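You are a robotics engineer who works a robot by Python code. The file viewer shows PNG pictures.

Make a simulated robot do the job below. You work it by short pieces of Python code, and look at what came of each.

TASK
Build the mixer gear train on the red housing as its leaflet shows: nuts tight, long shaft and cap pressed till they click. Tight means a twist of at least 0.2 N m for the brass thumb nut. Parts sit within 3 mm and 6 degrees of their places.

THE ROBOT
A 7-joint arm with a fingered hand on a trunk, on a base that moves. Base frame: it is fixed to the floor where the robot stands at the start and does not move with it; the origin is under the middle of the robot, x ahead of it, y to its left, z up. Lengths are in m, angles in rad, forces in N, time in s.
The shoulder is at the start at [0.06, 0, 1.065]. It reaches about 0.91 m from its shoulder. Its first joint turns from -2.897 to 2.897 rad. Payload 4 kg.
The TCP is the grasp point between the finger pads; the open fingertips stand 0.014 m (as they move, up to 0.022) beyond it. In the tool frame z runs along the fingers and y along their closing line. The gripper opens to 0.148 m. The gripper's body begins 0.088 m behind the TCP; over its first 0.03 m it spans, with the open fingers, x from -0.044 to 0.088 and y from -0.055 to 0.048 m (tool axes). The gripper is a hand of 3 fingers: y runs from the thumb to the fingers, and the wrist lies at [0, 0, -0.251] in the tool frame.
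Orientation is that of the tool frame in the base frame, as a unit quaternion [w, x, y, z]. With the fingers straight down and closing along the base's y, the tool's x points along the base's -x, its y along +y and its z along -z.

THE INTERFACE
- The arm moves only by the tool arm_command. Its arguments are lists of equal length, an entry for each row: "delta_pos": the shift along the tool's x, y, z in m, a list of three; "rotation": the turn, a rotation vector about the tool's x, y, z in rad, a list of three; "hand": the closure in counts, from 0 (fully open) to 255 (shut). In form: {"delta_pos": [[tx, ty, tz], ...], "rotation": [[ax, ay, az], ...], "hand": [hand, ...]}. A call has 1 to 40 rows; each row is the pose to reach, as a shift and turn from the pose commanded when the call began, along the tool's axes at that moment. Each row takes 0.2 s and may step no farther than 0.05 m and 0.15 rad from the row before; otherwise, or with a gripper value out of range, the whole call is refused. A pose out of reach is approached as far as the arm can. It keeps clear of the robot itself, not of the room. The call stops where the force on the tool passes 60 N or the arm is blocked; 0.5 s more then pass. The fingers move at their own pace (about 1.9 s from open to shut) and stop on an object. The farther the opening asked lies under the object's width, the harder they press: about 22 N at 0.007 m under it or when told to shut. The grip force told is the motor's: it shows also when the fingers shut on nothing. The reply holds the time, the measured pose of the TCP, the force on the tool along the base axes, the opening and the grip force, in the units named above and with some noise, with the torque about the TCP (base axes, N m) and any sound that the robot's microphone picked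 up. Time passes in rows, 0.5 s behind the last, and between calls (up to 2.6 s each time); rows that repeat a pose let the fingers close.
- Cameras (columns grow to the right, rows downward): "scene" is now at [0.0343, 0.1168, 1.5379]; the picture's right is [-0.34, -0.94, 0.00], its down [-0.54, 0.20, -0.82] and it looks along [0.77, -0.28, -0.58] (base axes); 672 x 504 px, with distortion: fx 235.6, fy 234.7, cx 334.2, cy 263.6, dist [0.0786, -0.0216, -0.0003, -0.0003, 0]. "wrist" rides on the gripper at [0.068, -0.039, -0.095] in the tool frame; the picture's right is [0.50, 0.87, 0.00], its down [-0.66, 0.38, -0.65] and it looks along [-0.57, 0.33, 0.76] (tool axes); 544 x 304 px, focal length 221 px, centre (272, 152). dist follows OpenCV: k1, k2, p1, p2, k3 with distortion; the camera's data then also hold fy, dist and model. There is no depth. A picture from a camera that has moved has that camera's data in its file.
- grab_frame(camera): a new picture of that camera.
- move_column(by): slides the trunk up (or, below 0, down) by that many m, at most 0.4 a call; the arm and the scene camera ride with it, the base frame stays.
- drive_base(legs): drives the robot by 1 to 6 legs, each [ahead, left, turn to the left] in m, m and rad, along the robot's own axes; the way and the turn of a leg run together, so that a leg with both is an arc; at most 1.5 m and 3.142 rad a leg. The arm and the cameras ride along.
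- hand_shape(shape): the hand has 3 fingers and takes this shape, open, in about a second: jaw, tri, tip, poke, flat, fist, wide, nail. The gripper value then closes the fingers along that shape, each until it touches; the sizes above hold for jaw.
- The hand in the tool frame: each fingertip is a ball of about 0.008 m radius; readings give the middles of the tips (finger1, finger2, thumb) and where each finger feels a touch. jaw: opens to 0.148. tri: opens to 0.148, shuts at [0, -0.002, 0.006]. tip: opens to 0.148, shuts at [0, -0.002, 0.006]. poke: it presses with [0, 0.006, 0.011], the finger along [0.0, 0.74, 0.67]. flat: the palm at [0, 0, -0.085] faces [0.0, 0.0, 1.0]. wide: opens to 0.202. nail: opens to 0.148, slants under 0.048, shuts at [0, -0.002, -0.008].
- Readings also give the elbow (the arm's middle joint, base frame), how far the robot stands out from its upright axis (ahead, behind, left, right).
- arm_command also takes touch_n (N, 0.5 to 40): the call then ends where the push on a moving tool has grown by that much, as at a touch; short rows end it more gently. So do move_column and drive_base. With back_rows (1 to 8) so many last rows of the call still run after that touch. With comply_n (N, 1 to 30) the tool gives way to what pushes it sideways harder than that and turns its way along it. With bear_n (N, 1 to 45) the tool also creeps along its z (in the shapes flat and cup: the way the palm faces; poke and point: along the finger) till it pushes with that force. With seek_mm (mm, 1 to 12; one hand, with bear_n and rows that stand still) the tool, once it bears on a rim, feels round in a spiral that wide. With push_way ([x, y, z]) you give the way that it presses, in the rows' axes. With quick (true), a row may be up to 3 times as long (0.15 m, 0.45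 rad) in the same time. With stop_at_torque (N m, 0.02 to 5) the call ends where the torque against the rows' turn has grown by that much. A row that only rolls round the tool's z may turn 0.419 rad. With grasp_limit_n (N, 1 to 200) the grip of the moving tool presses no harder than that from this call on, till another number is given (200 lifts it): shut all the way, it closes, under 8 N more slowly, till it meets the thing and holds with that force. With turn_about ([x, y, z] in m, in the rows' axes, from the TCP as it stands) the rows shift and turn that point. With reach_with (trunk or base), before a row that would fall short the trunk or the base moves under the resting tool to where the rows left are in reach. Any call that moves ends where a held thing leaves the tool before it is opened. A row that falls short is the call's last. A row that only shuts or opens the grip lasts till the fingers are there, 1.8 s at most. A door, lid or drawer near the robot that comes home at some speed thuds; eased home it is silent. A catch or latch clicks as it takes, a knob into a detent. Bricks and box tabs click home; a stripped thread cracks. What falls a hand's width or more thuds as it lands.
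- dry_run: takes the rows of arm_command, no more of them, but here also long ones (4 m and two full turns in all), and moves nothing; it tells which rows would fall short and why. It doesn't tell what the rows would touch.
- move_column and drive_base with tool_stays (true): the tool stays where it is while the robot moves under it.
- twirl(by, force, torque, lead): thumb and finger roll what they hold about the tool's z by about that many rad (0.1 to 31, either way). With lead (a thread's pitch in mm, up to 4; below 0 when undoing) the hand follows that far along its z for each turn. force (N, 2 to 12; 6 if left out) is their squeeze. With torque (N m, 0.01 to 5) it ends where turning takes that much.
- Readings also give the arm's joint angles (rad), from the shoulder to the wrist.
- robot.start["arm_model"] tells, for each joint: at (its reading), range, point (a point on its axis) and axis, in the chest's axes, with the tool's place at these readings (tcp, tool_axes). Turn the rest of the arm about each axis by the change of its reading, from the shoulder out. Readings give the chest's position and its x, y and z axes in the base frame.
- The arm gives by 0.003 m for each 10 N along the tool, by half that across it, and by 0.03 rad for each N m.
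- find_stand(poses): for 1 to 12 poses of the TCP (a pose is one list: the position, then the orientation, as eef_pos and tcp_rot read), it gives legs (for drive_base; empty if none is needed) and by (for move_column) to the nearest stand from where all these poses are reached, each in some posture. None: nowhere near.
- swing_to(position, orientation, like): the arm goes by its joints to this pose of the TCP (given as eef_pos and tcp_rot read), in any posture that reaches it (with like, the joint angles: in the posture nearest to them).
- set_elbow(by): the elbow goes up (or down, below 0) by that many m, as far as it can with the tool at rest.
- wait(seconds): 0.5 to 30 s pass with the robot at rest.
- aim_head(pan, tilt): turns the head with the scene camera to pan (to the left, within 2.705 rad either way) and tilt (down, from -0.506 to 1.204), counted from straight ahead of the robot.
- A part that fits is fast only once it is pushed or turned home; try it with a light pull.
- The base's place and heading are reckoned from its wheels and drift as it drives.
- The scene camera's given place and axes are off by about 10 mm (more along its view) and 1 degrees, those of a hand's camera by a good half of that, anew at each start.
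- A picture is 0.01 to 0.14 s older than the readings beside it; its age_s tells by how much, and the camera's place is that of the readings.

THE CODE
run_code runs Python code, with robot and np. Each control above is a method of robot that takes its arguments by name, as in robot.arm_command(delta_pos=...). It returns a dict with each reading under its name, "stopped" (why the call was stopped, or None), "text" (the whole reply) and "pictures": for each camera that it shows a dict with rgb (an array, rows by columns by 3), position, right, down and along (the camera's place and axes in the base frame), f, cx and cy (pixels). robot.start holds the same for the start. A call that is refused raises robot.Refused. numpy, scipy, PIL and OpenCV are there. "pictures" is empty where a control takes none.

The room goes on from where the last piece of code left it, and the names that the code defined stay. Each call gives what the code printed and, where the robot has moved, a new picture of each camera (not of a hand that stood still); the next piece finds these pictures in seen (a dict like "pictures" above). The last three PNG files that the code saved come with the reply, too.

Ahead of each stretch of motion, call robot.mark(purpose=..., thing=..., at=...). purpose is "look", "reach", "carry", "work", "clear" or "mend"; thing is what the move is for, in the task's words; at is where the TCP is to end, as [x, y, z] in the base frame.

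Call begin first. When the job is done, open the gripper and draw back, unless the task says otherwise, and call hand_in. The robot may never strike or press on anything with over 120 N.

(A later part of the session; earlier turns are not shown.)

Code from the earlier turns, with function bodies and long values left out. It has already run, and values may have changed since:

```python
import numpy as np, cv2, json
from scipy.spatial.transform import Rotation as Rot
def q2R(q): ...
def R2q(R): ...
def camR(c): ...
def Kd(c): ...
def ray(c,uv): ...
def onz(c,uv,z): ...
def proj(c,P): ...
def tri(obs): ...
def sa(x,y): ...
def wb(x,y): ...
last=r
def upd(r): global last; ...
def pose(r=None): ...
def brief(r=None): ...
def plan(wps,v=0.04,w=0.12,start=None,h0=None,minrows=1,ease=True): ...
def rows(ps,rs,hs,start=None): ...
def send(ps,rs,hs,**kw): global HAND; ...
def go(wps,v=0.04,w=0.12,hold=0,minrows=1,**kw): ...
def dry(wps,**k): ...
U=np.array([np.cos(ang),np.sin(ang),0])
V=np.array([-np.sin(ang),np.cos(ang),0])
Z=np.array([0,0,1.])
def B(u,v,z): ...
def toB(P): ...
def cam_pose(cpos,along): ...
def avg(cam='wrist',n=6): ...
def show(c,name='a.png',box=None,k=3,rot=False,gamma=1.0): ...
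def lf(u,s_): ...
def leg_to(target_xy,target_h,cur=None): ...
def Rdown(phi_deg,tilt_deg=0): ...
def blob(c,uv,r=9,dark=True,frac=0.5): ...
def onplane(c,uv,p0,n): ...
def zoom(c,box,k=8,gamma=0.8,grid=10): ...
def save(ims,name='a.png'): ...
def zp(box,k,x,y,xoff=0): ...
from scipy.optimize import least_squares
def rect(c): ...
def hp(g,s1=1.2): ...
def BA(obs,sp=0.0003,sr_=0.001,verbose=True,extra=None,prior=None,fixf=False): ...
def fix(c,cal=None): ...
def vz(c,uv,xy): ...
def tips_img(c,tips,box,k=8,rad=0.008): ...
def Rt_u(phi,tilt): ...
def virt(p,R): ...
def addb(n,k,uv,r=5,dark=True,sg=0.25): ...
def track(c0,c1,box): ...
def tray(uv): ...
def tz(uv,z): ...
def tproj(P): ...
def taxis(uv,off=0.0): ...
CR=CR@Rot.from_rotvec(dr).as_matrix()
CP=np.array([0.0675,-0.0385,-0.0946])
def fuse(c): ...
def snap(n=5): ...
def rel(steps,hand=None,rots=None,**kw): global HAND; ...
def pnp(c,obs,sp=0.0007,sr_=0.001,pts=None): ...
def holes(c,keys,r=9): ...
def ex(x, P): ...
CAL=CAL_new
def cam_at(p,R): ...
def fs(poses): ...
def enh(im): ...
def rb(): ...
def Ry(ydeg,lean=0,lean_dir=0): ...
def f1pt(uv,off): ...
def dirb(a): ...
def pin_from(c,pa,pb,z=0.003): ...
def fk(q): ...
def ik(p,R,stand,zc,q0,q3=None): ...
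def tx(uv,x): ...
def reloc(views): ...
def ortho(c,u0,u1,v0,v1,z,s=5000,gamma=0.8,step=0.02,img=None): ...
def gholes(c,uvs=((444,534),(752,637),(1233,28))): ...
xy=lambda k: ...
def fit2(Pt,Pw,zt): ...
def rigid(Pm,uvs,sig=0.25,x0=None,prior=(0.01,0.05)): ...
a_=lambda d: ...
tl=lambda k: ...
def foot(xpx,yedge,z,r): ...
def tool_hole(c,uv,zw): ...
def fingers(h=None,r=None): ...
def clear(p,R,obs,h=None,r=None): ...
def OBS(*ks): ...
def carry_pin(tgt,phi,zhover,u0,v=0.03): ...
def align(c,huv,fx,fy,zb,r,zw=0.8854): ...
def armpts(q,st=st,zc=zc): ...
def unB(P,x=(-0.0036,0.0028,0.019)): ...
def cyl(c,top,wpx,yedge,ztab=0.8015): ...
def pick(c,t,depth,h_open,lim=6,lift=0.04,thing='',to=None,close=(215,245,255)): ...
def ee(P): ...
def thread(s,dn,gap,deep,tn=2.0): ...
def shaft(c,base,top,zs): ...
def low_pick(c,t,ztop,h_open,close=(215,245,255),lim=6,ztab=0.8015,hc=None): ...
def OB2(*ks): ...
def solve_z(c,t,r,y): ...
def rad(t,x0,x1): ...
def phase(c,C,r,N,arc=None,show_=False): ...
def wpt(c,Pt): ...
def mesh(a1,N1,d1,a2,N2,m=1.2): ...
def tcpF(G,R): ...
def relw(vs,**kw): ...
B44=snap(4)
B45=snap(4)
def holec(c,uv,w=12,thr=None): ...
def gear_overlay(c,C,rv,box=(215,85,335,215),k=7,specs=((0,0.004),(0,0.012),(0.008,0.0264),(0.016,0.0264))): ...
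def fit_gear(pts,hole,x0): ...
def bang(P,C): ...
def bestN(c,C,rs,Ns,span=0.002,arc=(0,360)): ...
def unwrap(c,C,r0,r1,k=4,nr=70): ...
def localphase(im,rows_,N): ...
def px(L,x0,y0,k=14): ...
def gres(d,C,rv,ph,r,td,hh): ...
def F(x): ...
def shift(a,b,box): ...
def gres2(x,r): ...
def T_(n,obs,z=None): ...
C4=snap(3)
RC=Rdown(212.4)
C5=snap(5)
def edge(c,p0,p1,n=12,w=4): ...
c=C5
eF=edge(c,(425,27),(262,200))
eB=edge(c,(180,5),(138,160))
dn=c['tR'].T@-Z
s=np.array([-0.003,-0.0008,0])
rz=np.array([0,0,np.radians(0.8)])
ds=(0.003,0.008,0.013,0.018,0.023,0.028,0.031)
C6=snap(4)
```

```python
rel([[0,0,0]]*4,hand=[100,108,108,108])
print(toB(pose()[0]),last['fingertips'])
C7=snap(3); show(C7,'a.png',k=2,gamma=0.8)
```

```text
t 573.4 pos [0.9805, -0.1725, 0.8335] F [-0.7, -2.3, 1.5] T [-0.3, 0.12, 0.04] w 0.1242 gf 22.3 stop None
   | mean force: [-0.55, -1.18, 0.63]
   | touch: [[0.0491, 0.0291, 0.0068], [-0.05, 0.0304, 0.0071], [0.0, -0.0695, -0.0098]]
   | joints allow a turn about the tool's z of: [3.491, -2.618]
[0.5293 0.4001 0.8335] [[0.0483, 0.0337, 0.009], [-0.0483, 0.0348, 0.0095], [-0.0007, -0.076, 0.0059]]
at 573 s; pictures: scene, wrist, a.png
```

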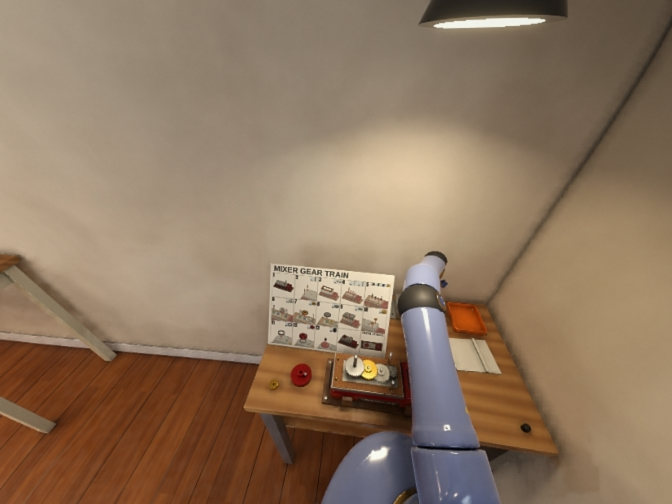

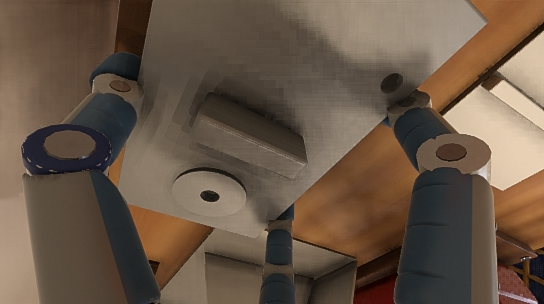

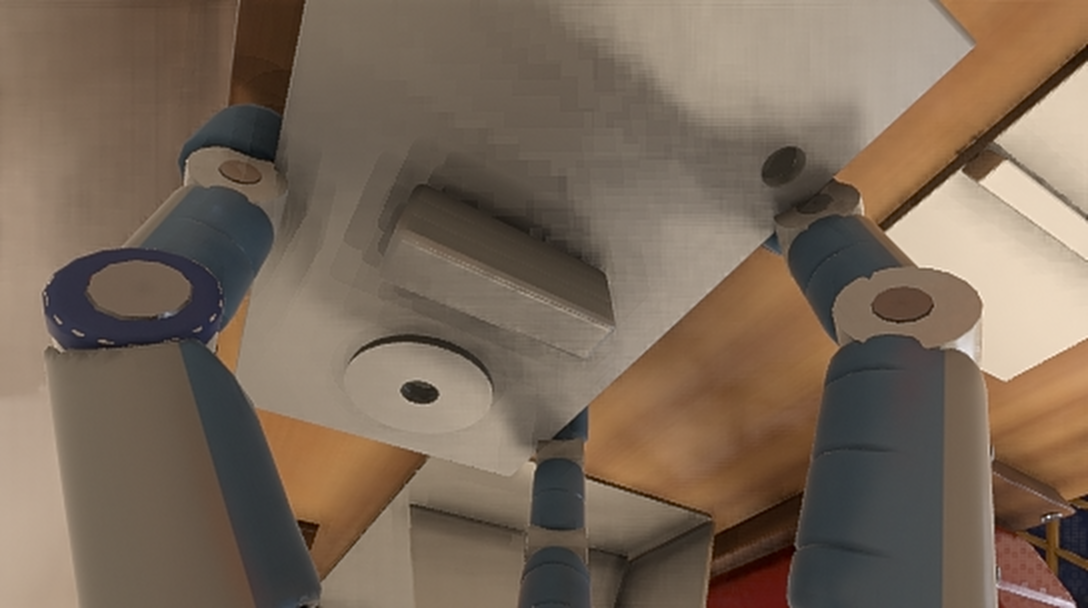

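```python
robot.mark(purpose='carry',thing='cover',at=list(map(float,B(0.345,0.075,0.92))))
rel([[0,0,-d] for d in (0.002,0.005,0.009,0.012)])
print(toB(pose()[0]),last['fingertips'])
C8=snap(3)
upd(robot.wait(seconds=1.5)); brief(); print(last['fingertips'])
C9=snap(3); show(C9,'a.png',k=2,gamma=0.8)
for c_ in (C6,C7,C8,C9): print(holec(c_,(209.5,196),w=13),holec(c_,(391.5,83),w=16))
```

```text
t 574.7 pos [0.9791, -0.1729, 0.8458] F [-1.5, -0.1, -4.3] T [-0.12, 0.0, 0.02] w 0.1243 gf 22.2 stop None
   | touch: [[0.0501, 0.0292, 0.0076], [-0.0495, 0.0289, 0.007], [-0.0006, -0.0705, -0.0098]]
   | joints allow a turn about the tool's z of: [3.491, -2.618]
[0.5282 0.3991 0.8458] [[0.0488, 0.0341, 0.0092], [-0.0486, 0.0337, 0.0092], [-0.0007, -0.0764, 0.006]]
t 576.2 pos [0.9794, -0.1726, 0.8453] F [0.4, 0.2, -4.6] T [-0.09, 0.01, 0.0] w 0.1243 gf 21.6 stop None
   | mean force: [0.0, 0.06, -4.61]
   | touch: [[0.0491, 0.0294, 0.0071], [-0.0489, 0.0291, 0.0064], [0.0001, -0.0714, -0.0099]]
[[0.0488, 0.0341, 0.0092], [-0.0486, 0.0337, 0.0092], [-0.0007, -0.0764, 0.006]]
[209.97 196.37  18.75  11.5 ] [395.87  86.06  27.5   25.25]
[209.38 195.75  19.5   11.5 ] [394.64  87.06  28.25  26.75]
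[208.79 195.19  19.12  11.5 ] [394.07  86.49  29.5   28.12]
[208.89 195.2   19.    11.5 ] [394.09  86.46  29.38  27.88]
at 576 s; pictures: scene, wrist, a.png
```

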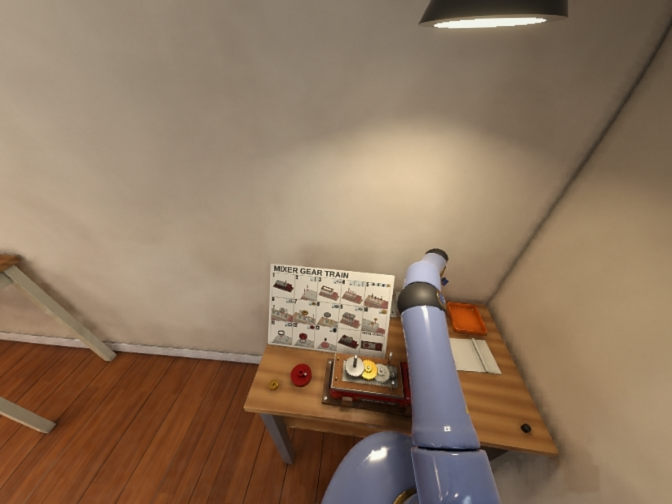

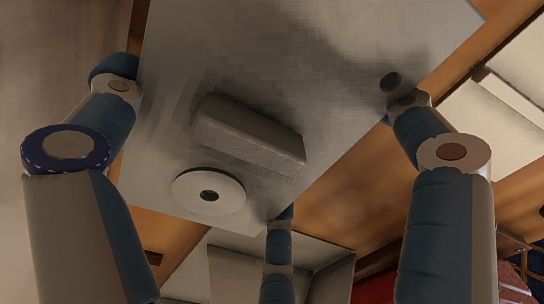

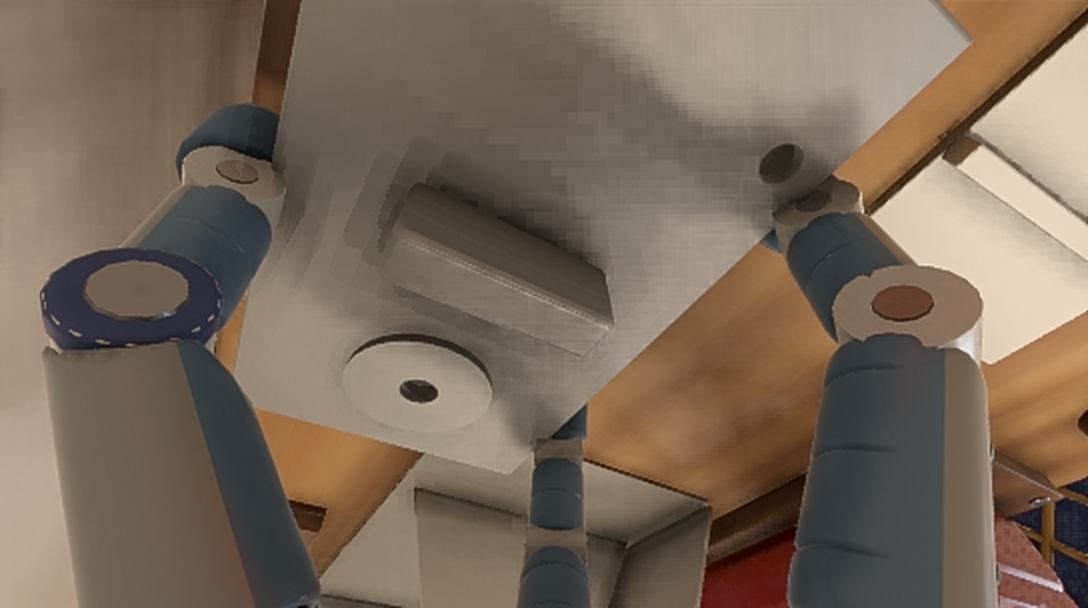

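```python
OB={
'nut':[('B44',(450,36.3)),('B45',(417.3,45.5)),('B46',(361.5,51)),('B47',(423.5,100.3)),('C4',(390,156.7)),('C5',(418,191)),('C1',(143,120.5))],
'hF':[('C2',(228.0,11.5)),('B47',(95.0,95.3)),('B46',(68.7,31.5)),('B45',(99.5,20.0)),('C4',(318,24.5)),('C5',(364.8,65))],
'FL':[('C2',(388.5,98.8)),('B47',(236.2,239.8)),('B46',(208.0,188.0)),('B45',(235.5,196.5)),('C4',(240,167.5)),('C5',(255.5,206.3))],
'BL':[('C2',(315,170.5)),('C4',(135,127)),('C5',(135.8,166))],
'boss':[('C4',(202.6,120.5)),('C5',(216.8,162.5)),('B45',(157.5,182.5)),('B44',(176,179.5)),('C1',(195,212.5))],
'tray':[('B46',(233,28.3)),('B47',(275.5,74.5)),('C4',(358,92)),('C5',(388,124))],
'lb':[('B46',(224.7,189)),('B47',(248.5,227)),('C2',(395.5,112)),('C4',(217,166))],
'L':[('C1',(335.2,86.5)),('B54',(362.3,201)),('G8',(276.3,65.7)),('G10',(273,245))],
'sF':[('B53',(169.2,51.5)),('B54',(122.8,96.7)),('C1',(162.5,6.3)),('G8',(109.0,80.0))],
'sB':[('C1',(194.0,119.0)),('B54',(178.0,205.0)),('G10',(171.7,265.5))],
'sM':[('B53',(271.7,89.9)),('B57',(275,158)),('G8',(228.5,68.8)),('C1',(270.8,59.3)),('G10',(215.5,181.5))],
'sR':[('B53',(225.6,90.8)),('C1',(222.6,59.6)),('B57',(204.5,159)),('G10',(169,198.5)),('G8',(190,93))]}
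def sheet(OB,w=9,k=7):
    rowsI=[]
    for n,L in OB.items():
        ims=[]
        for cn,uv in L:
            c_=globals()[cn];x,y=int(round(uv[0])),int(round(uv[1]));g=np.pad(c_['rgb'],((w,w),(w,w),(0,0)),mode='edge')[y:y+2*w+1,x:x+2*w+1]
            im=np.clip(255*(cv2.resize(g.astype(np.float32),None,fx=k,fy=k,interpolation=cv2.INTER_CUBIC).clip(0,255)/255)**0.7,0,255).astype(np.uint8).copy()
            X,Y=int((uv[0]-x+w+0.5)*k),int((uv[1]-y+w+0.5)*k);cv2.drawMarker(im,(X,Y),(0,255,0),cv2.MARKER_CROSS,9,1);cv2.putText(im,n+' '+cn,(2,10),0,0.35,(0,255,255),1);ims.append(im)
        rowsI.append(ims)
    m=max(len(r_) for r_ in rowsI);z=np.zeros_like(rowsI[0][0]);return np.vstack([np.hstack(r_+[z]*(m-len(r_))) for r_ in rowsI])
ks=list(OB);save(sheet({k:OB[k] for k in ks[:7]}),'a.png');save(sheet({k:OB[k] for k in ks[7:]},w=13,k=6),'b.png')
```

```text
at 576 s; pictures: a.png, b.png
```

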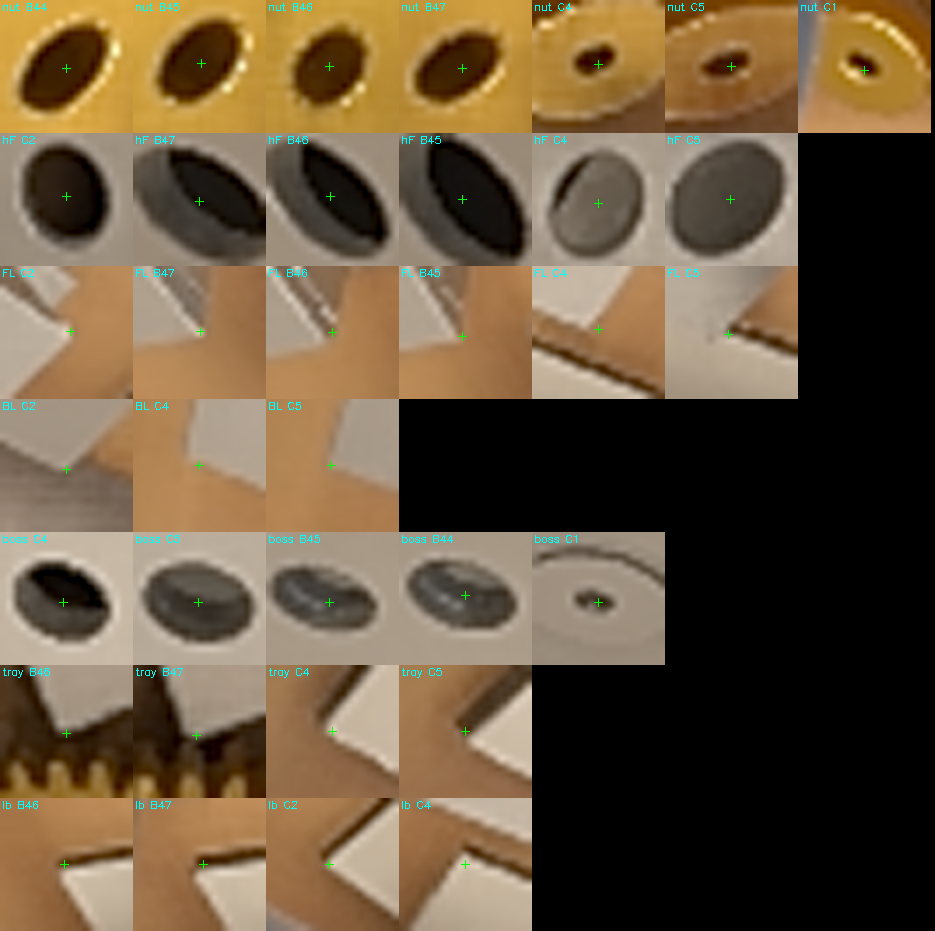

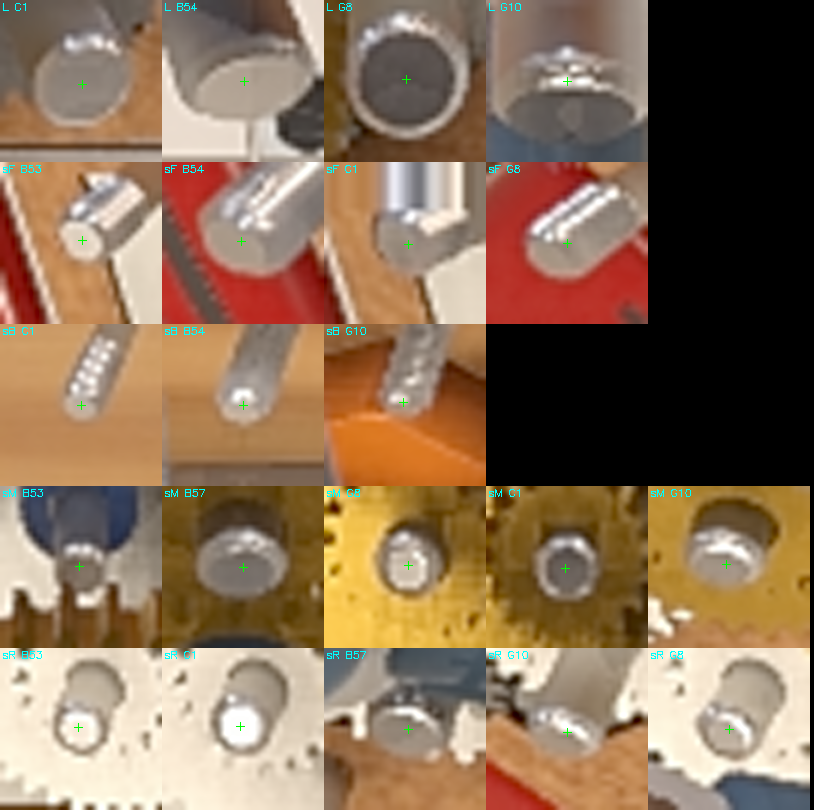

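```python
OB={
'nut':[('B44',(449.7,36.4)),('B45',(417,45.2)),('B46',(361.6,51.1)),('B47',(422.9,100.0)),('C4',(389.6,156.1)),('C5',(417.2,190.6)),('C1',(142.7,120.2))],
'hF':[('C2',(227.9,11.4)),('B47',(95.0,95.3)),('B46',(68.5,31.6)),('B45',(99.4,20.2)),('C4',(317.8,24.7)),('C5',(364.5,64.8))],
'FL':[('C2',(388.6,98.9)),('B47',(236.5,240.4)),('B46',(207.8,188.5)),('B45',(235.4,197)),('C4',(239.2,167.3)),('C5',(252.9,207.2))],
'BL':[('C2',(315,170.6)),('C4',(133.2,126)),('C5',(135.4,165.4))],
'boss':[('C4',(202.4,120.4)),('C5',(216.8,162.4)),('B45',(156.8,182.0)),('B44',(175.5,179.4)),('C1',(194.3,212.3))],
'tray':[('B46',(232.6,28.5)),('B47',(275.3,74.6)),('C4',(357.5,92.2)),('C5',(388,125.1))],
'lb':[('B46',(224.0,190)),('B47',(247.3,228)),('C2',(395.0,111.7)),('C4',(217,164.8))],
'L':[('C1',(335,86.7)),('B54',(362.6,201.9)),('G8',(276.4,65.8)),('G10',(273.7,250.8))],
'sF':[('B53',(169.2,51.5)),('B54',(122.0,97)),('C1',(162,6.6)),('G8',(107.3,81.5))],
'sB':[('C1',(194.0,119.3)),('B54',(178.0,206.0)),('G10',(171.3,266.3))],
'sM':[('B53',(271.7,90.6)),('B57',(274.8,158.7)),('G8',(228.3,68.8)),('C1',(270.9,59.5)),('G10',(215.3,182.6))],
'sR':[('B53',(225.6,90.9)),('C1',(222.5,59.7)),('B57',(204.5,160)),('G10',(168.6,199.5)),('G8',(189.5,94))],
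'gg':[('G1',(274.73,94.24)),('G2',(275.82,126.67)),('G3',(274.5,150.6))],
'bh':[('B46',(234.3,76.5)),('B47',(274.5,126.0)),('B48',(276.7,159.7))]}
def bundle(OB,cal0,sp=0.0004,sr=0.002,sc=(0.003,0.01,2,1.5),extra=None):
    names=list(OB);cams=sorted({cn for L in OB.values() for cn,_ in L})
    P0=np.array([tri([(fix(globals()[cn]),uv) for cn,uv in OB[n]])[0] for n in names])
    def f(x):
        cal=x[:9];P=x[9:9+3*len(names)].reshape(-1,3);d=x[9+3*len(names):].reshape(-1,6);o=[]
        oc=CP+CR@cal[:3];Rc=CR@Rot.from_rotvec(cal[3:6]).as_matrix();dR=Rot.from_rotvec(d[:,3:]).as_matrix()
        for i,n in enumerate(names):
            for cn,uv in OB[n]:
                j=cams.index(cn);c_=globals()[cn];X=((P[i]-c_['tp']-d[j,:3])@(c_['tR']@dR[j])-oc)@Rc
                o+=list(((220.9+cal[6])*X[:2]/X[2]+[272+cal[7],152+cal[8]]-uv)/0.35)
        pr=(cal-cal0)/np.r_[[sc[0]]*3,[sc[1]]*3,sc[2],sc[3],sc[3]]
        return np.r_[o,pr,(d[:,:3]/sp).ravel(),(d[:,3:]/sr).ravel()]
    x0=np.r_[cal0,P0.ravel(),np.zeros(6*len(cams))]
    s=least_squares(f,x0,x_scale='jac',loss='soft_l1',f_scale=2);x=s.x;no=2*sum(len(L) for L in OB.values())
    cov=np.linalg.inv(s.jac.T@s.jac)
    print('rms px',np.sqrt(np.mean(s.fun[:no]**2))*0.35,'cost',s.cost);print('cal',x[:9],'\nsd ',np.sqrt(np.diag(cov))[:9])
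    P=dict(zip(names,x[9:9+3*len(names)].reshape(-1,3)));d=dict(zip(cams,x[9+3*len(names):].reshape(-1,6)))
    return x[:9],P,d
CAL_old=CAL.copy()
cal2,PB,dB_=bundle(OB,CAL_old); print('old',CAL_old)
for n,P in PB.items(): print(n,toB(P))
for n,d in dB_.items(): print(n,np.round(d*1e3,1))
```

```text
rms px 0.21750016659205232 cost 38.75568785766934
cal [-0.0028 -0.0015 -0.0032 -0.0021  0.0044 -0.0115 -0.7669 -0.6446 -0.8186] 
sd  [0.0005 0.002  0.0023 0.0038 0.0026 0.0023 0.8682 0.6472 0.869 ]
old [-0.003  -0.0003 -0.0026 -0.0029  0.004  -0.0076 -0.0083 -0.7068 -0.3819]
nut [0.5321 0.2216 0.8158]
hF [0.5916 0.3829 0.8445]
FL [0.4508 0.3671 0.8443]
BL [0.4466 0.467  0.844 ]
boss [0.487  0.4186 0.8477]
tray [0.5652 0.3048 0.8052]
lb [0.4011 0.3782 0.8037]
L [0.299  0.092  0.9722]
sF [0.4036 0.0563 0.9447]
sB [0.4005 0.1338 0.9458]
sM [0.3381 0.0928 0.9232]
sR [0.376  0.0938 0.923 ]
gg [0.7607 0.1289 0.8107]
bh [0.537  0.3125 0.817 ]
B44 [ 0.2 -0.2  0.1  0.4  0.1 -1.2]
B45 [ 0.4  0.  -0.5  0.1  0.4  0.9]
B46 [-0.3  0.   0.1 -0.1 -0.6 -0.4]
B47 [-0.4  0.6  0.8 -0.2  0.1 -0.6]
B48 [-0.1 -0.3 -0.1  0.  -0.  -0. ]
B53 [ 0.2  0.7  0.1 -0.6 -1.2  0.1]
B54 [ 0.2  0.3  0.2 -0.7 -0.   1.5]
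B57 [-0.1 -0.  -0.  -0.4  0.3  0.6]
C1 [-0.1 -0.2  0.2  0.3  0.9  0.1]
C2 [-0.1  0.1  0.1 -0.5  0.5  0. ]
C4 [-0.2  0.1 -0.8  0.9 -0.1  1.2]
C5 [ 0.8 -0.2  0.2 -0.2  0.2 -0.6]
G1 [-0.1 -0.2 -0.1  0.3  0.2 -0. ]
G10 [-0.2 -0.2 -0.5  0.2 -0.7 -1.4]
G2 [ 0.4  0.3  0.3 -0.1 -0.1  0. ]
G3 [-0.3 -0.1 -0.2 -0.  -0.   0. ]
G8 [-0.1 -0.6 -0.   0.8  0.1 -0.3]
at 576 s; pictures: none, as the robot has not moved
```

```python
CAL=cal2.copy()
save([zoom(C9,(165,160,275,245),k=7,gamma=0.9),zoom(C9,(370,0,500,110),k=5,gamma=0.9)],'a.png')
FRw=onz(fix(C5),(433.3,18),0.8443); print(toB(FRw))
save([zoom(C5,(410,0,450,35),k=10),zoom(C9,(465,0,505,35),k=10),zoom(C9,(235,220,275,255),k=10),zoom(C9,(372,64,412,99),k=10)],'b.png')
```

```text
[0.6225 0.3729 0.8443]
at 576 s; pictures: a.png, b.png
```

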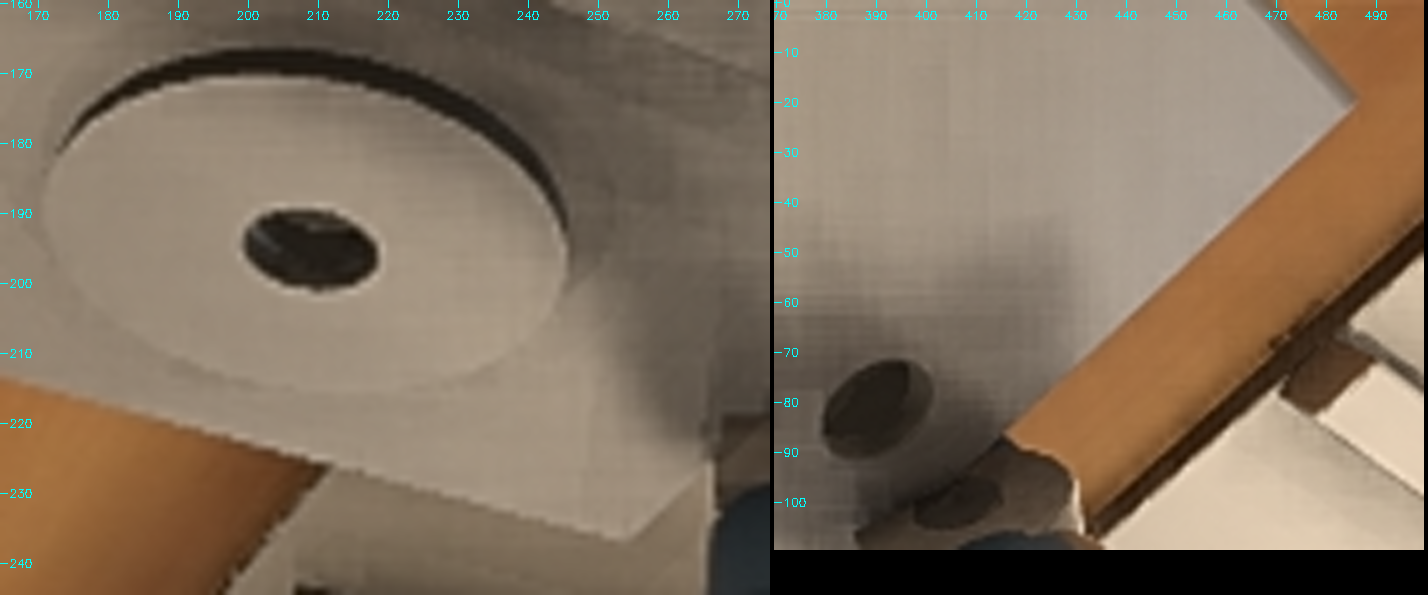

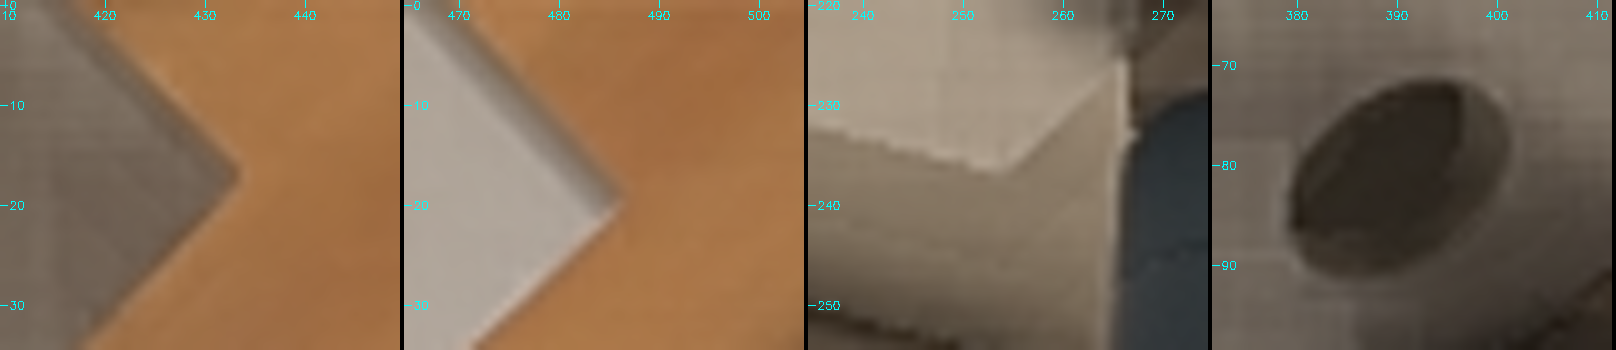

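```python
def onz2(c,uv,z):
    cc=dict(c); return onz(fix(cc,CAL),uv,z)
d5=dB_['C5']; FRw=onz2(C5,(433.8,17.2),0.8443-d5[2])+d5[:3]
eBw=np.array([onz2(C5,uv,0.8443-d5[2])+d5[:3] for uv in eB]); dirB=np.polyfit(toB(eBw)[:,0],toB(eBw)[:,1],1); print(toB(FRw),np.degrees(dirB[0]))
CV={'boss':PB['boss'],'hF':PB['hF'],'FL':PB['FL'],'FR':FRw}
def fitcover(c,obs,eb=True):
    e9=edge(c,(150,2),(143,48),n=6,w=5) if eb else []
    R0=C6['tR'].T;t0=-R0@C6['tp']
    def f(x):
        R=Rot.from_rotvec(x[3:]).as_matrix()@R0;t=R0@PB['boss']+t0+x[:3];T=lambda P:(P-PB['boss'])@R.T+t;o=[]
        for n,uv in obs.items(): o+=list(tproj(T(CV[n]))[0]-uv)
        a,b=tproj(T(np.array([B(0.50,np.polyval(dirB,0.50),0.8443),B(0.57,np.polyval(dirB,0.57),0.8443)])));d=(b-a)/np.linalg.norm(b-a)
        for q in e9: o.append(0.6*((q-a)[0]*d[1]-(q-a)[1]*d[0]))
        return np.array(o)
    s=least_squares(f,np.zeros(6),x_scale='jac');x=s.x;R=Rot.from_rotvec(x[3:]).as_matrix()@R0;t=R0@PB['boss']+t0+x[:3]
    print('res',np.round(s.fun,1));print('boss in tool',t*1e3,'shift',x[:3]*1e3,'rot',np.degrees(x[3:]),'cover down in tool',R@-Z,'hF',((CV['hF']-PB['boss'])@R.T+t)*1e3)
    return R,t
Rtc,ttc=fitcover(C9,{'boss':(208.9,195.2),'hF':(390.1,81.3),'FL':(254.3,237.0),'FR':(486.6,19.8)})
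print('tool down now',C9['tR'].T@-Z, 'at C6',C6['tR'].T@-Z)
print('yaw housing',bang(PB['sF'],PB['L']),'cover',bang(PB['hF'],PB['boss']),bang(PB['sB'],PB['sF']),bang((PB['sF']+PB['sB'])/2,PB['L']))
```

```text
[0.6236 0.373  0.8443] 2.2105019759575693
res [-0.2  0.   0.1  0.1  0.  -0.1 -0.1 -0.1 -0.1 -0.   0.   0.   0.1  0.1]
boss in tool [-42.2577 -20.775  -13.5302] shift [-0.126  -1.7347  0.9741] rot [ 0.593  -0.0589 -0.1886] cover down in tool [-0.0002 -0.0173  0.9998] hF [61.3558 17.6874 -9.7075]
tool down now [ 0.0002 -0.0052  1.    ] at C6 [ 0.0008 -0.007   1.    ]
yaw housing -18.854439486590156 cover -18.831382606987482 92.25526894629809 1.7058681775780036
at 576 s; pictures: none, as the robot has not moved
```

```python
RT=Rtc.T.copy(); Lxy=PB['L']*[1,1,0]
def cover_tcp(zboss,R=None): return Lxy+Z*zboss-(RT if R is None else R)@ttc
hov=cover_tcp(1.031); print(toB(hov))
wp=[(B(0.534,0.365,0.875),RT,108),(B(0.537,0.24,0.965),RT,108),(B(0.49,0.125,1.02),RT,108),(hov,RT,108)]
ps,rs,hs=plan(wp,0.033,0.1)
for p_ in ps: print(np.round(toB(p_),3),end=' ')
r=dry(wp+[(cover_tcp(0.935),RT,108)],v=0.033)
```

```text
[0.3418 0.0721 1.0178]
[0.53  0.388 0.855] [0.534 0.363 0.876] [0.537 0.337 0.897] [0.539 0.31  0.917] [0.54  0.283 0.937] [0.539 0.256 0.955] [0.535 0.228 0.972] [0.529 0.196 0.99 ] [0.52  0.163 1.006] [0.505 0.137 1.017] [0.483 0.121 1.02 ] [0.456 0.109 1.02 ] [0.427 0.097 1.02 ] [0.395 0.086 1.019] [0.359 0.076 1.018] [0.342 0.072 1.018] every row is in reach
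fingertips at the last pose, as now bent (base frame): [[0.703, -0.44, 0.912], [0.613, -0.4, 0.912], [0.703, -0.318, 0.913]]
at 576 s; pictures: scene, wrist
```

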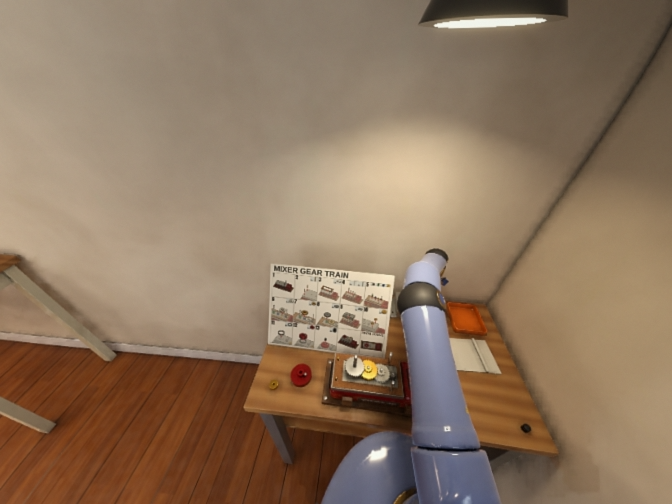

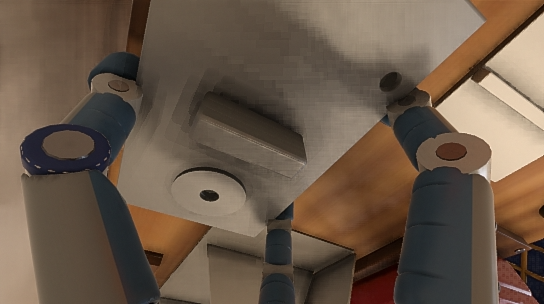

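```python
robot.mark(purpose='carry',thing='cover',at=list(map(float,cover_tcp(0.935))))
go(wp,v=0.033,w=0.1)
print(last['joint angles'],last['fingertips'])
C10=snap(6); show(C10,'a.png',k=2,gamma=0.8)
def cover_state(c,R=None,t=None):
    R=Rtc if R is None else R;t=ttc if t is None else t
    Pb=wpt(c,t);Rw=c['tR']@R;e=Rot.from_matrix(Rw).as_rotvec()
    print('boss',toB(Pb),'err mm',np.round(toB(Pb)[:2]-toB(PB['L'])[:2],4)*1e3,'rot (u,v,z) deg',np.round(np.degrees([e@U,e@V,e[2]]),2))
    return Pb,e
cover_state(C10)
for box in [(195,184,223,207),(376,68,405,95),(470,5,500,35),(240,225,264,245)]: print(shift(C9,C10,box))
```

```text
t 579.8 pos [0.6706, -0.3884, 1.0161] F [0.4, -1.0, -4.6] T [-0.11, 0.04, -0.02] w 0.1243 gf 22.4 stop None
   | touch: [[0.0496, 0.029, 0.0069], [-0.0494, 0.0292, 0.0067], [0.0001, -0.0711, -0.0103]]
   | joints allow a turn about the tool's z of: [3.84, -2.967]
[-1.707, 0.581, -1.641, 2.264, -2.463, -1.056, -0.367] [[0.0488, 0.0341, 0.0092], [-0.0486, 0.0337, 0.0092], [-0.0007, -0.0764, 0.006]]
boss [0.299  0.0927 1.029 ] err mm [0.  0.8] rot (u,v,z) deg [ 0.14 -0.13  0.12]
(array([ 0.17, -0.96], dtype=float32), 0.949)
(array([-0.66, -1.54], dtype=float32), 0.866)
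(array([ 0.1 , -2.87], dtype=float32), 0.972)
(array([ 0.2 , -1.15], dtype=float32), 0.929)
at 580 s; pictures: scene, wrist, a.png
```

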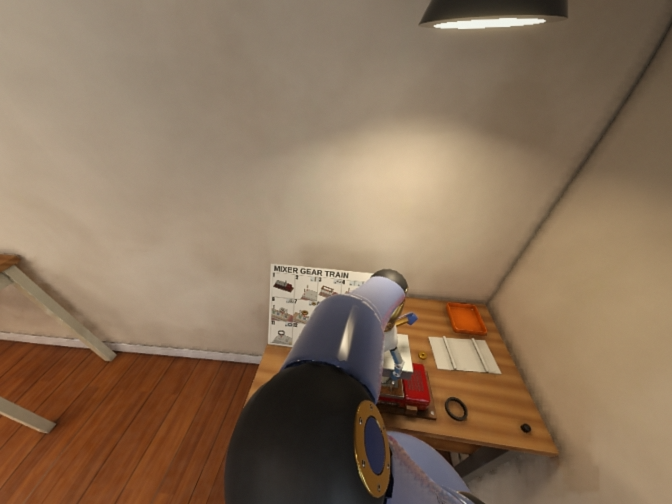

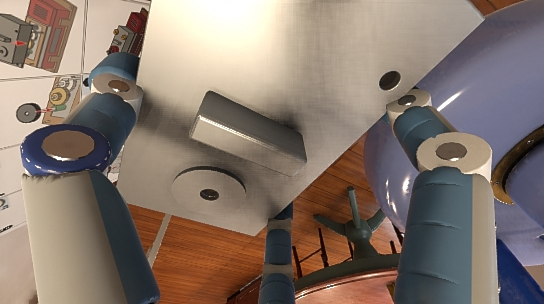

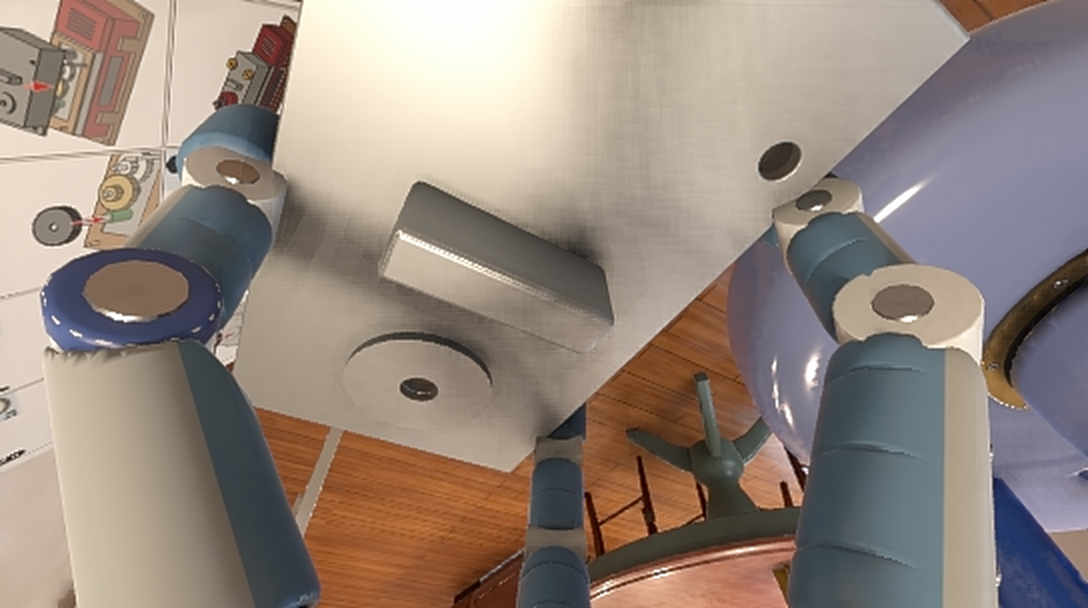

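```python
save([zoom(C10,(190,178,230,213),k=9),zoom(C10,(465,0,505,35),k=9),zoom(C10,(235,220,275,255),k=9),zoom(C10,(372,64,412,99),k=9)],'b.png')
print(holec(C10,(209,194),w=13),holec(C10,(389.5,80),w=14))
Rtc,ttc=fitcover(C10,{'boss':(209.0,194.2),'hF':(389.5,79.8),'FL':(254.5,235.9),'FR':(486.0,17.5)})
cover_state(C10)
```

```text
[209.04 194.21  19.    11.62] [389.24  80.    21.25  19.25]
res [ 0.1 -0.3  0.3 -0.1  0.1  0.2 -0.2  0.2 -0.4 -0.3 -0.1  0.2  0.1  0.2]
boss in tool [-41.9977 -20.8325 -12.7098] shift [ 0.134  -1.7922  1.7945] rot [ 0.2607 -0.0924 -0.3195] cover down in tool [-0.0008 -0.0115  0.9999] hF [61.7016 17.4143 -9.0511]
boss [0.2992 0.0928 1.0281] err mm [0.3 0.8] rot (u,v,z) deg [-0.19 -0.1   0.25]
at 580 s; pictures: b.png
```

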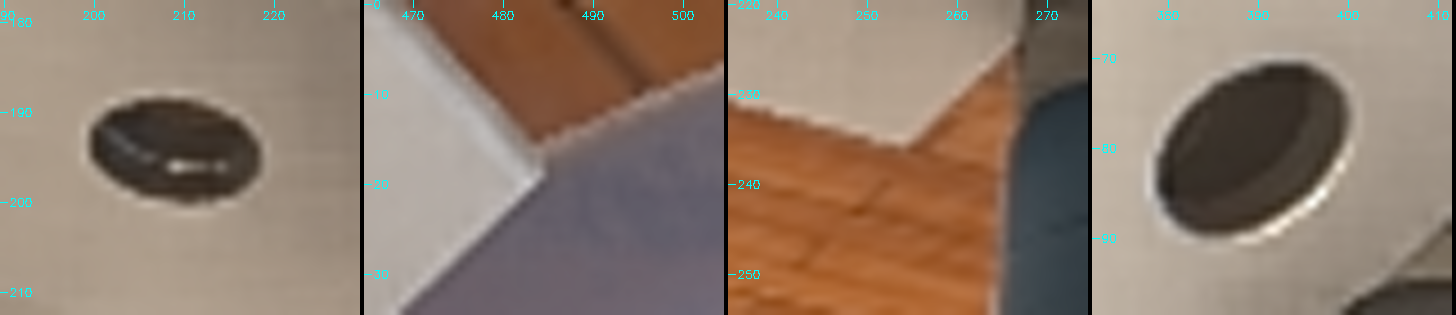

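```python
LT=B(0.2991,0.0922,0)
def cover_move(c,zs,yaw=0.0,off=np.zeros(3),frac=(0.5,1),**kw):
    Pb,e=cover_state(c);e=e-np.array([0,0,np.radians(yaw)])
    R0=c['tR'];Rn=Rot.from_rotvec(-e).as_matrix()@R0;rv=Rot.from_matrix(R0.T@Rn).as_rotvec();st=[];ro=[]
    for i,z in enumerate(zs):
        k=frac[i] if i<len(frac) else 1
        tgt=Pb+(LT+off-Pb)*[k,k,0];tgt[2]=z;Rk=R0@Rot.from_rotvec(rv*k).as_matrix()
        st.append(R0.T@(tgt-Rk@ttc-c['tp']));ro.append(rv*k)
    return rel(st,rots=ro,**kw)
cover_move(C10,[1.023,1.015,1.007,0.999,0.992,0.986,0.983],touch_n=4)
C11=snap(6); cover_state(C11); print(holec(C11,(209,194),w=13),holec(C11,(389.5,80),w=14))
show(C11,'a.png',k=2,gamma=0.8)
```

```text
boss [0.2992 0.0928 1.0281] err mm [0.3 0.8] rot (u,v,z) deg [-0.19 -0.1   0.25]
t 582.1 pos [0.6703, -0.3895, 0.9714] F [0.6, -0.1, -4.7] T [-0.13, 0.09, 0.04] w 0.1243 gf 21.9 stop None
   | touch: [[0.0488, 0.0289, 0.0079], [-0.0497, 0.0283, 0.0071], [0.0, -0.0712, -0.0086]]
   | joints allow a turn about the tool's z of: [3.84, -2.967]
boss [0.299  0.0914 0.9836] err mm [ 0.  -0.6] rot (u,v,z) deg [ 0.05 -0.   -0.19]
[209.07 194.14  19.    11.38] [389.17  79.87  21.38  19.25]
at 582 s; pictures: scene, wrist, a.png
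```

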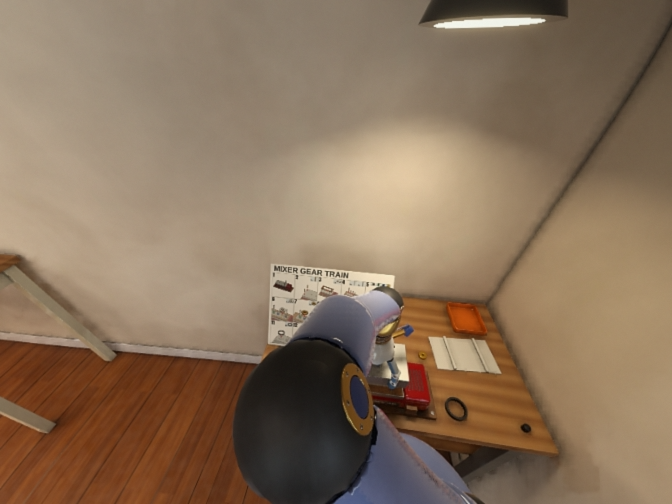

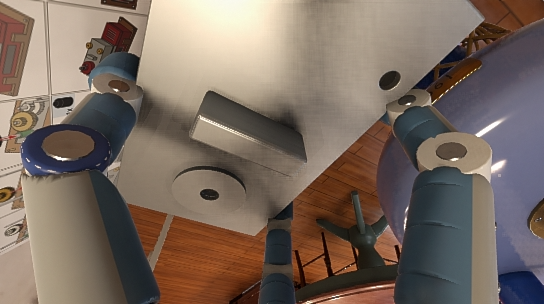

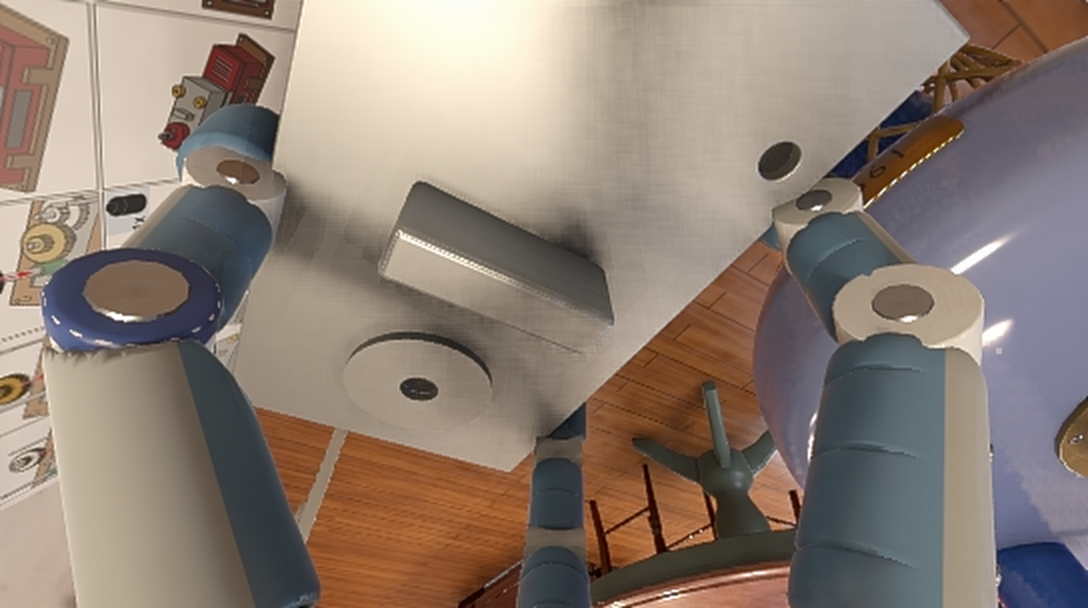

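```python
cover_move(C11,[0.982,0.9802,0.9785,0.9768,0.975,0.972,0.968,0.963,0.958,0.955],frac=(0.7,1),touch_n=4)
C12=snap(6); cover_state(C12); print(holec(C12,(389.5,80),w=14))
show(C12,'a.png',k=2,gamma=0.8)
```

```text
boss [0.299  0.0914 0.9836] err mm [ 0.  -0.6] rot (u,v,z) deg [ 0.05 -0.   -0.19]
t 584.5 pos [0.6711, -0.3891, 0.9418] F [-1.1, 0.4, -4.6] T [-0.1, 0.0, 0.06] w 0.1243 gf 21.7 stop None
   | touch: [[0.0494, 0.0294, 0.0068], [-0.0485, 0.0292, 0.0073], [0.0, -0.0714, -0.009]]
   | joints allow a turn about the tool's z of: [3.84, -2.967]
boss [0.3001 0.0933 0.9547] err mm [1.1 1.4] rot (u,v,z) deg [ 0.05 -0.01 -0.27]
[389.05  79.83  21.25  19.25]
at 584 s; pictures: scene, wrist, a.png
```

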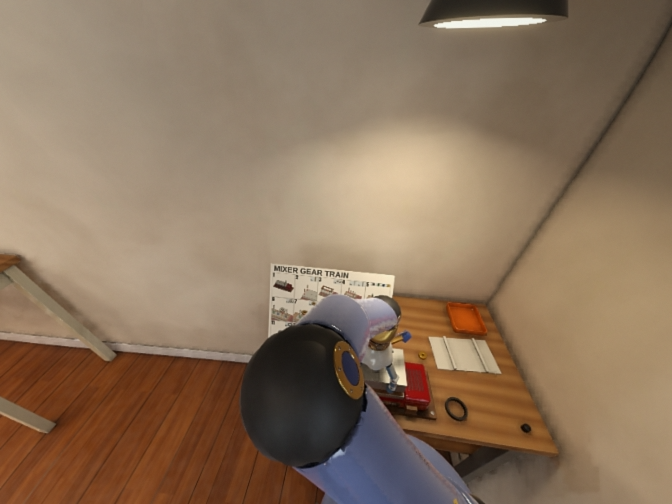

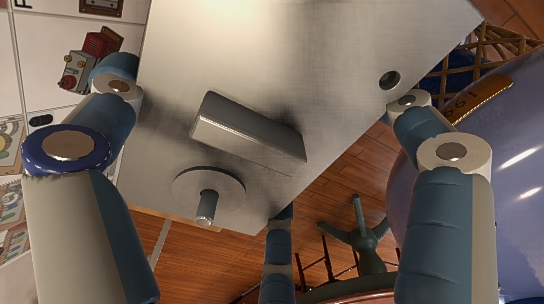

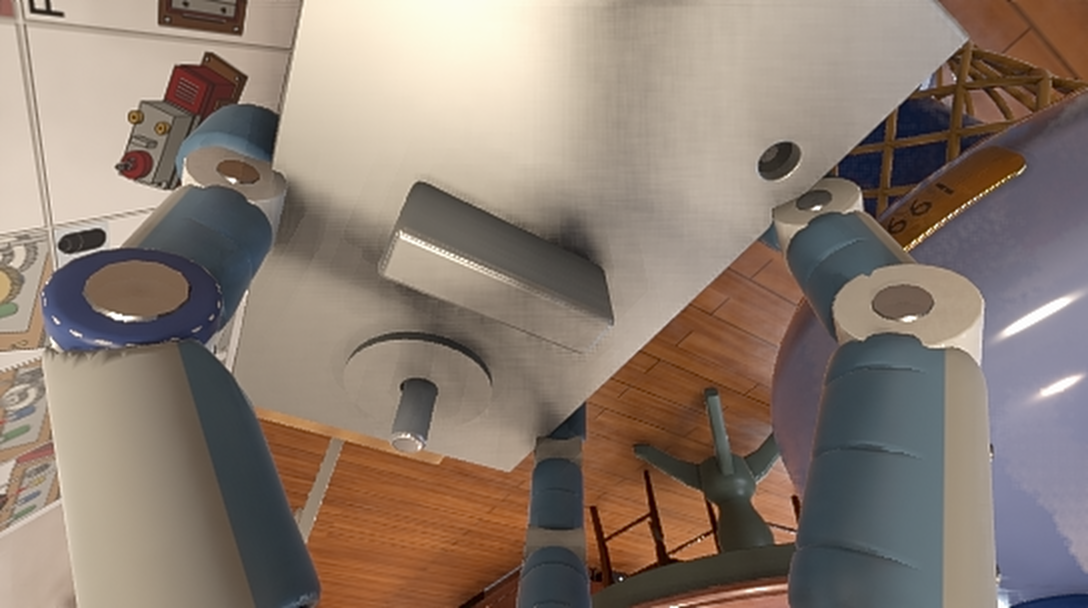

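```python
save([zoom(C12,(185,180,235,232),k=12,gamma=0.9),zoom(C12,(368,60,412,100),k=15,gamma=0.8)],'b.png')
c=C12
for n,P in (('L',PB['L']),('sF',PB['sF'])): print(n,(P-c['tp'])@c['tR']*1e3,tproj((P-c['tp'])@c['tR']))
print(ttc*1e3,((CV['hF']-PB['boss'])@Rtc.T+ttc)*1e3)
```

```text
L [-43.1417 -19.3071 -30.2724] [[204.0613 221.5546]]
sF [60.6827 18.2373 -2.1689] [[382.7918  76.1323]]
[-41.9977 -20.8325 -12.7098] [61.7016 17.4143 -9.0511]
at 584 s; pictures: b.png
```

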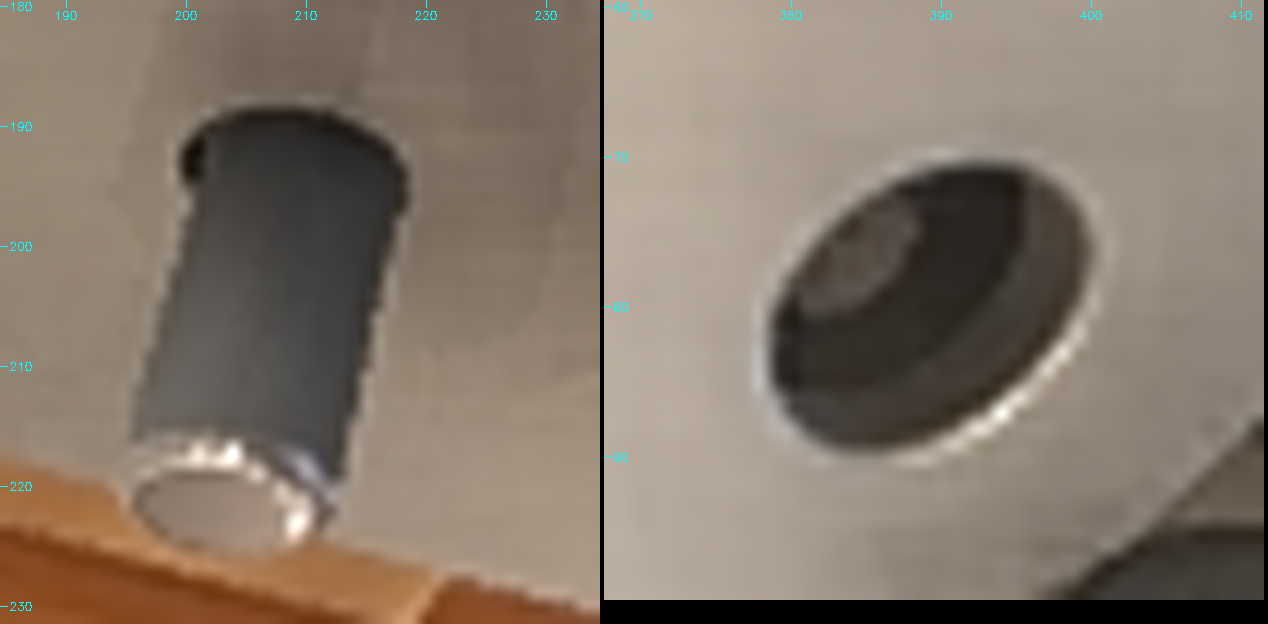

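```python
dC=Rtc@-Z
a=tz((203.0,221.8),-0.0303); a0=a+dC*(ttc[2]-a[2]); print('shaft at boss level',a0*1e3,'off',(a0-ttc)*1e3)
hFt=(CV['hF']-PB['boss'])@Rtc.T+ttc
for z in (-0.0015,-0.0025,-0.0035):
    b=tz((383.5,75.5),z); b0=b+dC*(hFt[2]-z); print('stud off',(b0-hFt)*1e3)
print(ee(a0-ttc))
```

```text
shaft at boss level [-43.6478 -19.9367 -12.7109] off [-1.6501  0.8958 -0.0012]
stud off [-0.7182  1.3844  0.0005]
stud off [-0.6352  0.7251  0.0004]
stud off [-0.5522  0.0658  0.0004]
ER -1.88 EX -0.05 z -0.00
at 584 s; pictures: none, as the robot has not moved
```

```python
dn=C12['tR'].T@-Z; s=np.array([-0.0007,0.0008,0]); z0=pose()[0][2]
rel([s*0.7+dn*0.001]+[s+dn*d for d in (0.0025,0.004,0.0055,0.007,0.0085,0.010,0.012,0.0145,0.017,0.019,0.0205,0.022,0.0235)],touch_n=6)
print('went',z0-pose()[0][2])
C13=snap(6); cover_state(C13)
show(C13,'a.png',k=2,gamma=0.8)
```

```text
t 587.9 pos [0.6698, -0.3898, 0.9236] F [-0.2, 0.0, -3.9] T [-0.1, 0.09, 0.02] w 0.1243 gf 21.8 stop stopped in row 14: the force on the tool changed by as much as was asked; the commanded pose now lies on the row's line, as far along as the tool got
   | touch: [[0.05, 0.0288, 0.0062], [-0.0488, 0.0287, 0.0073], [0.0001, -0.0711, -0.0085]]
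   | joints allow a turn about the tool's z of: [3.84, -2.967]
   | stopped in row 14: the force on the tool changed by as much as was asked; the commanded pose now lies on the row's line, as far along as the tool got
went 0.018199999999999994
boss [0.2988 0.0922 0.9357] err mm [-0.2  0.2] rot (u,v,z) deg [ 0.03  0.08 -0.22]
at 588 s; pictures: scene, wrist, a.png
```

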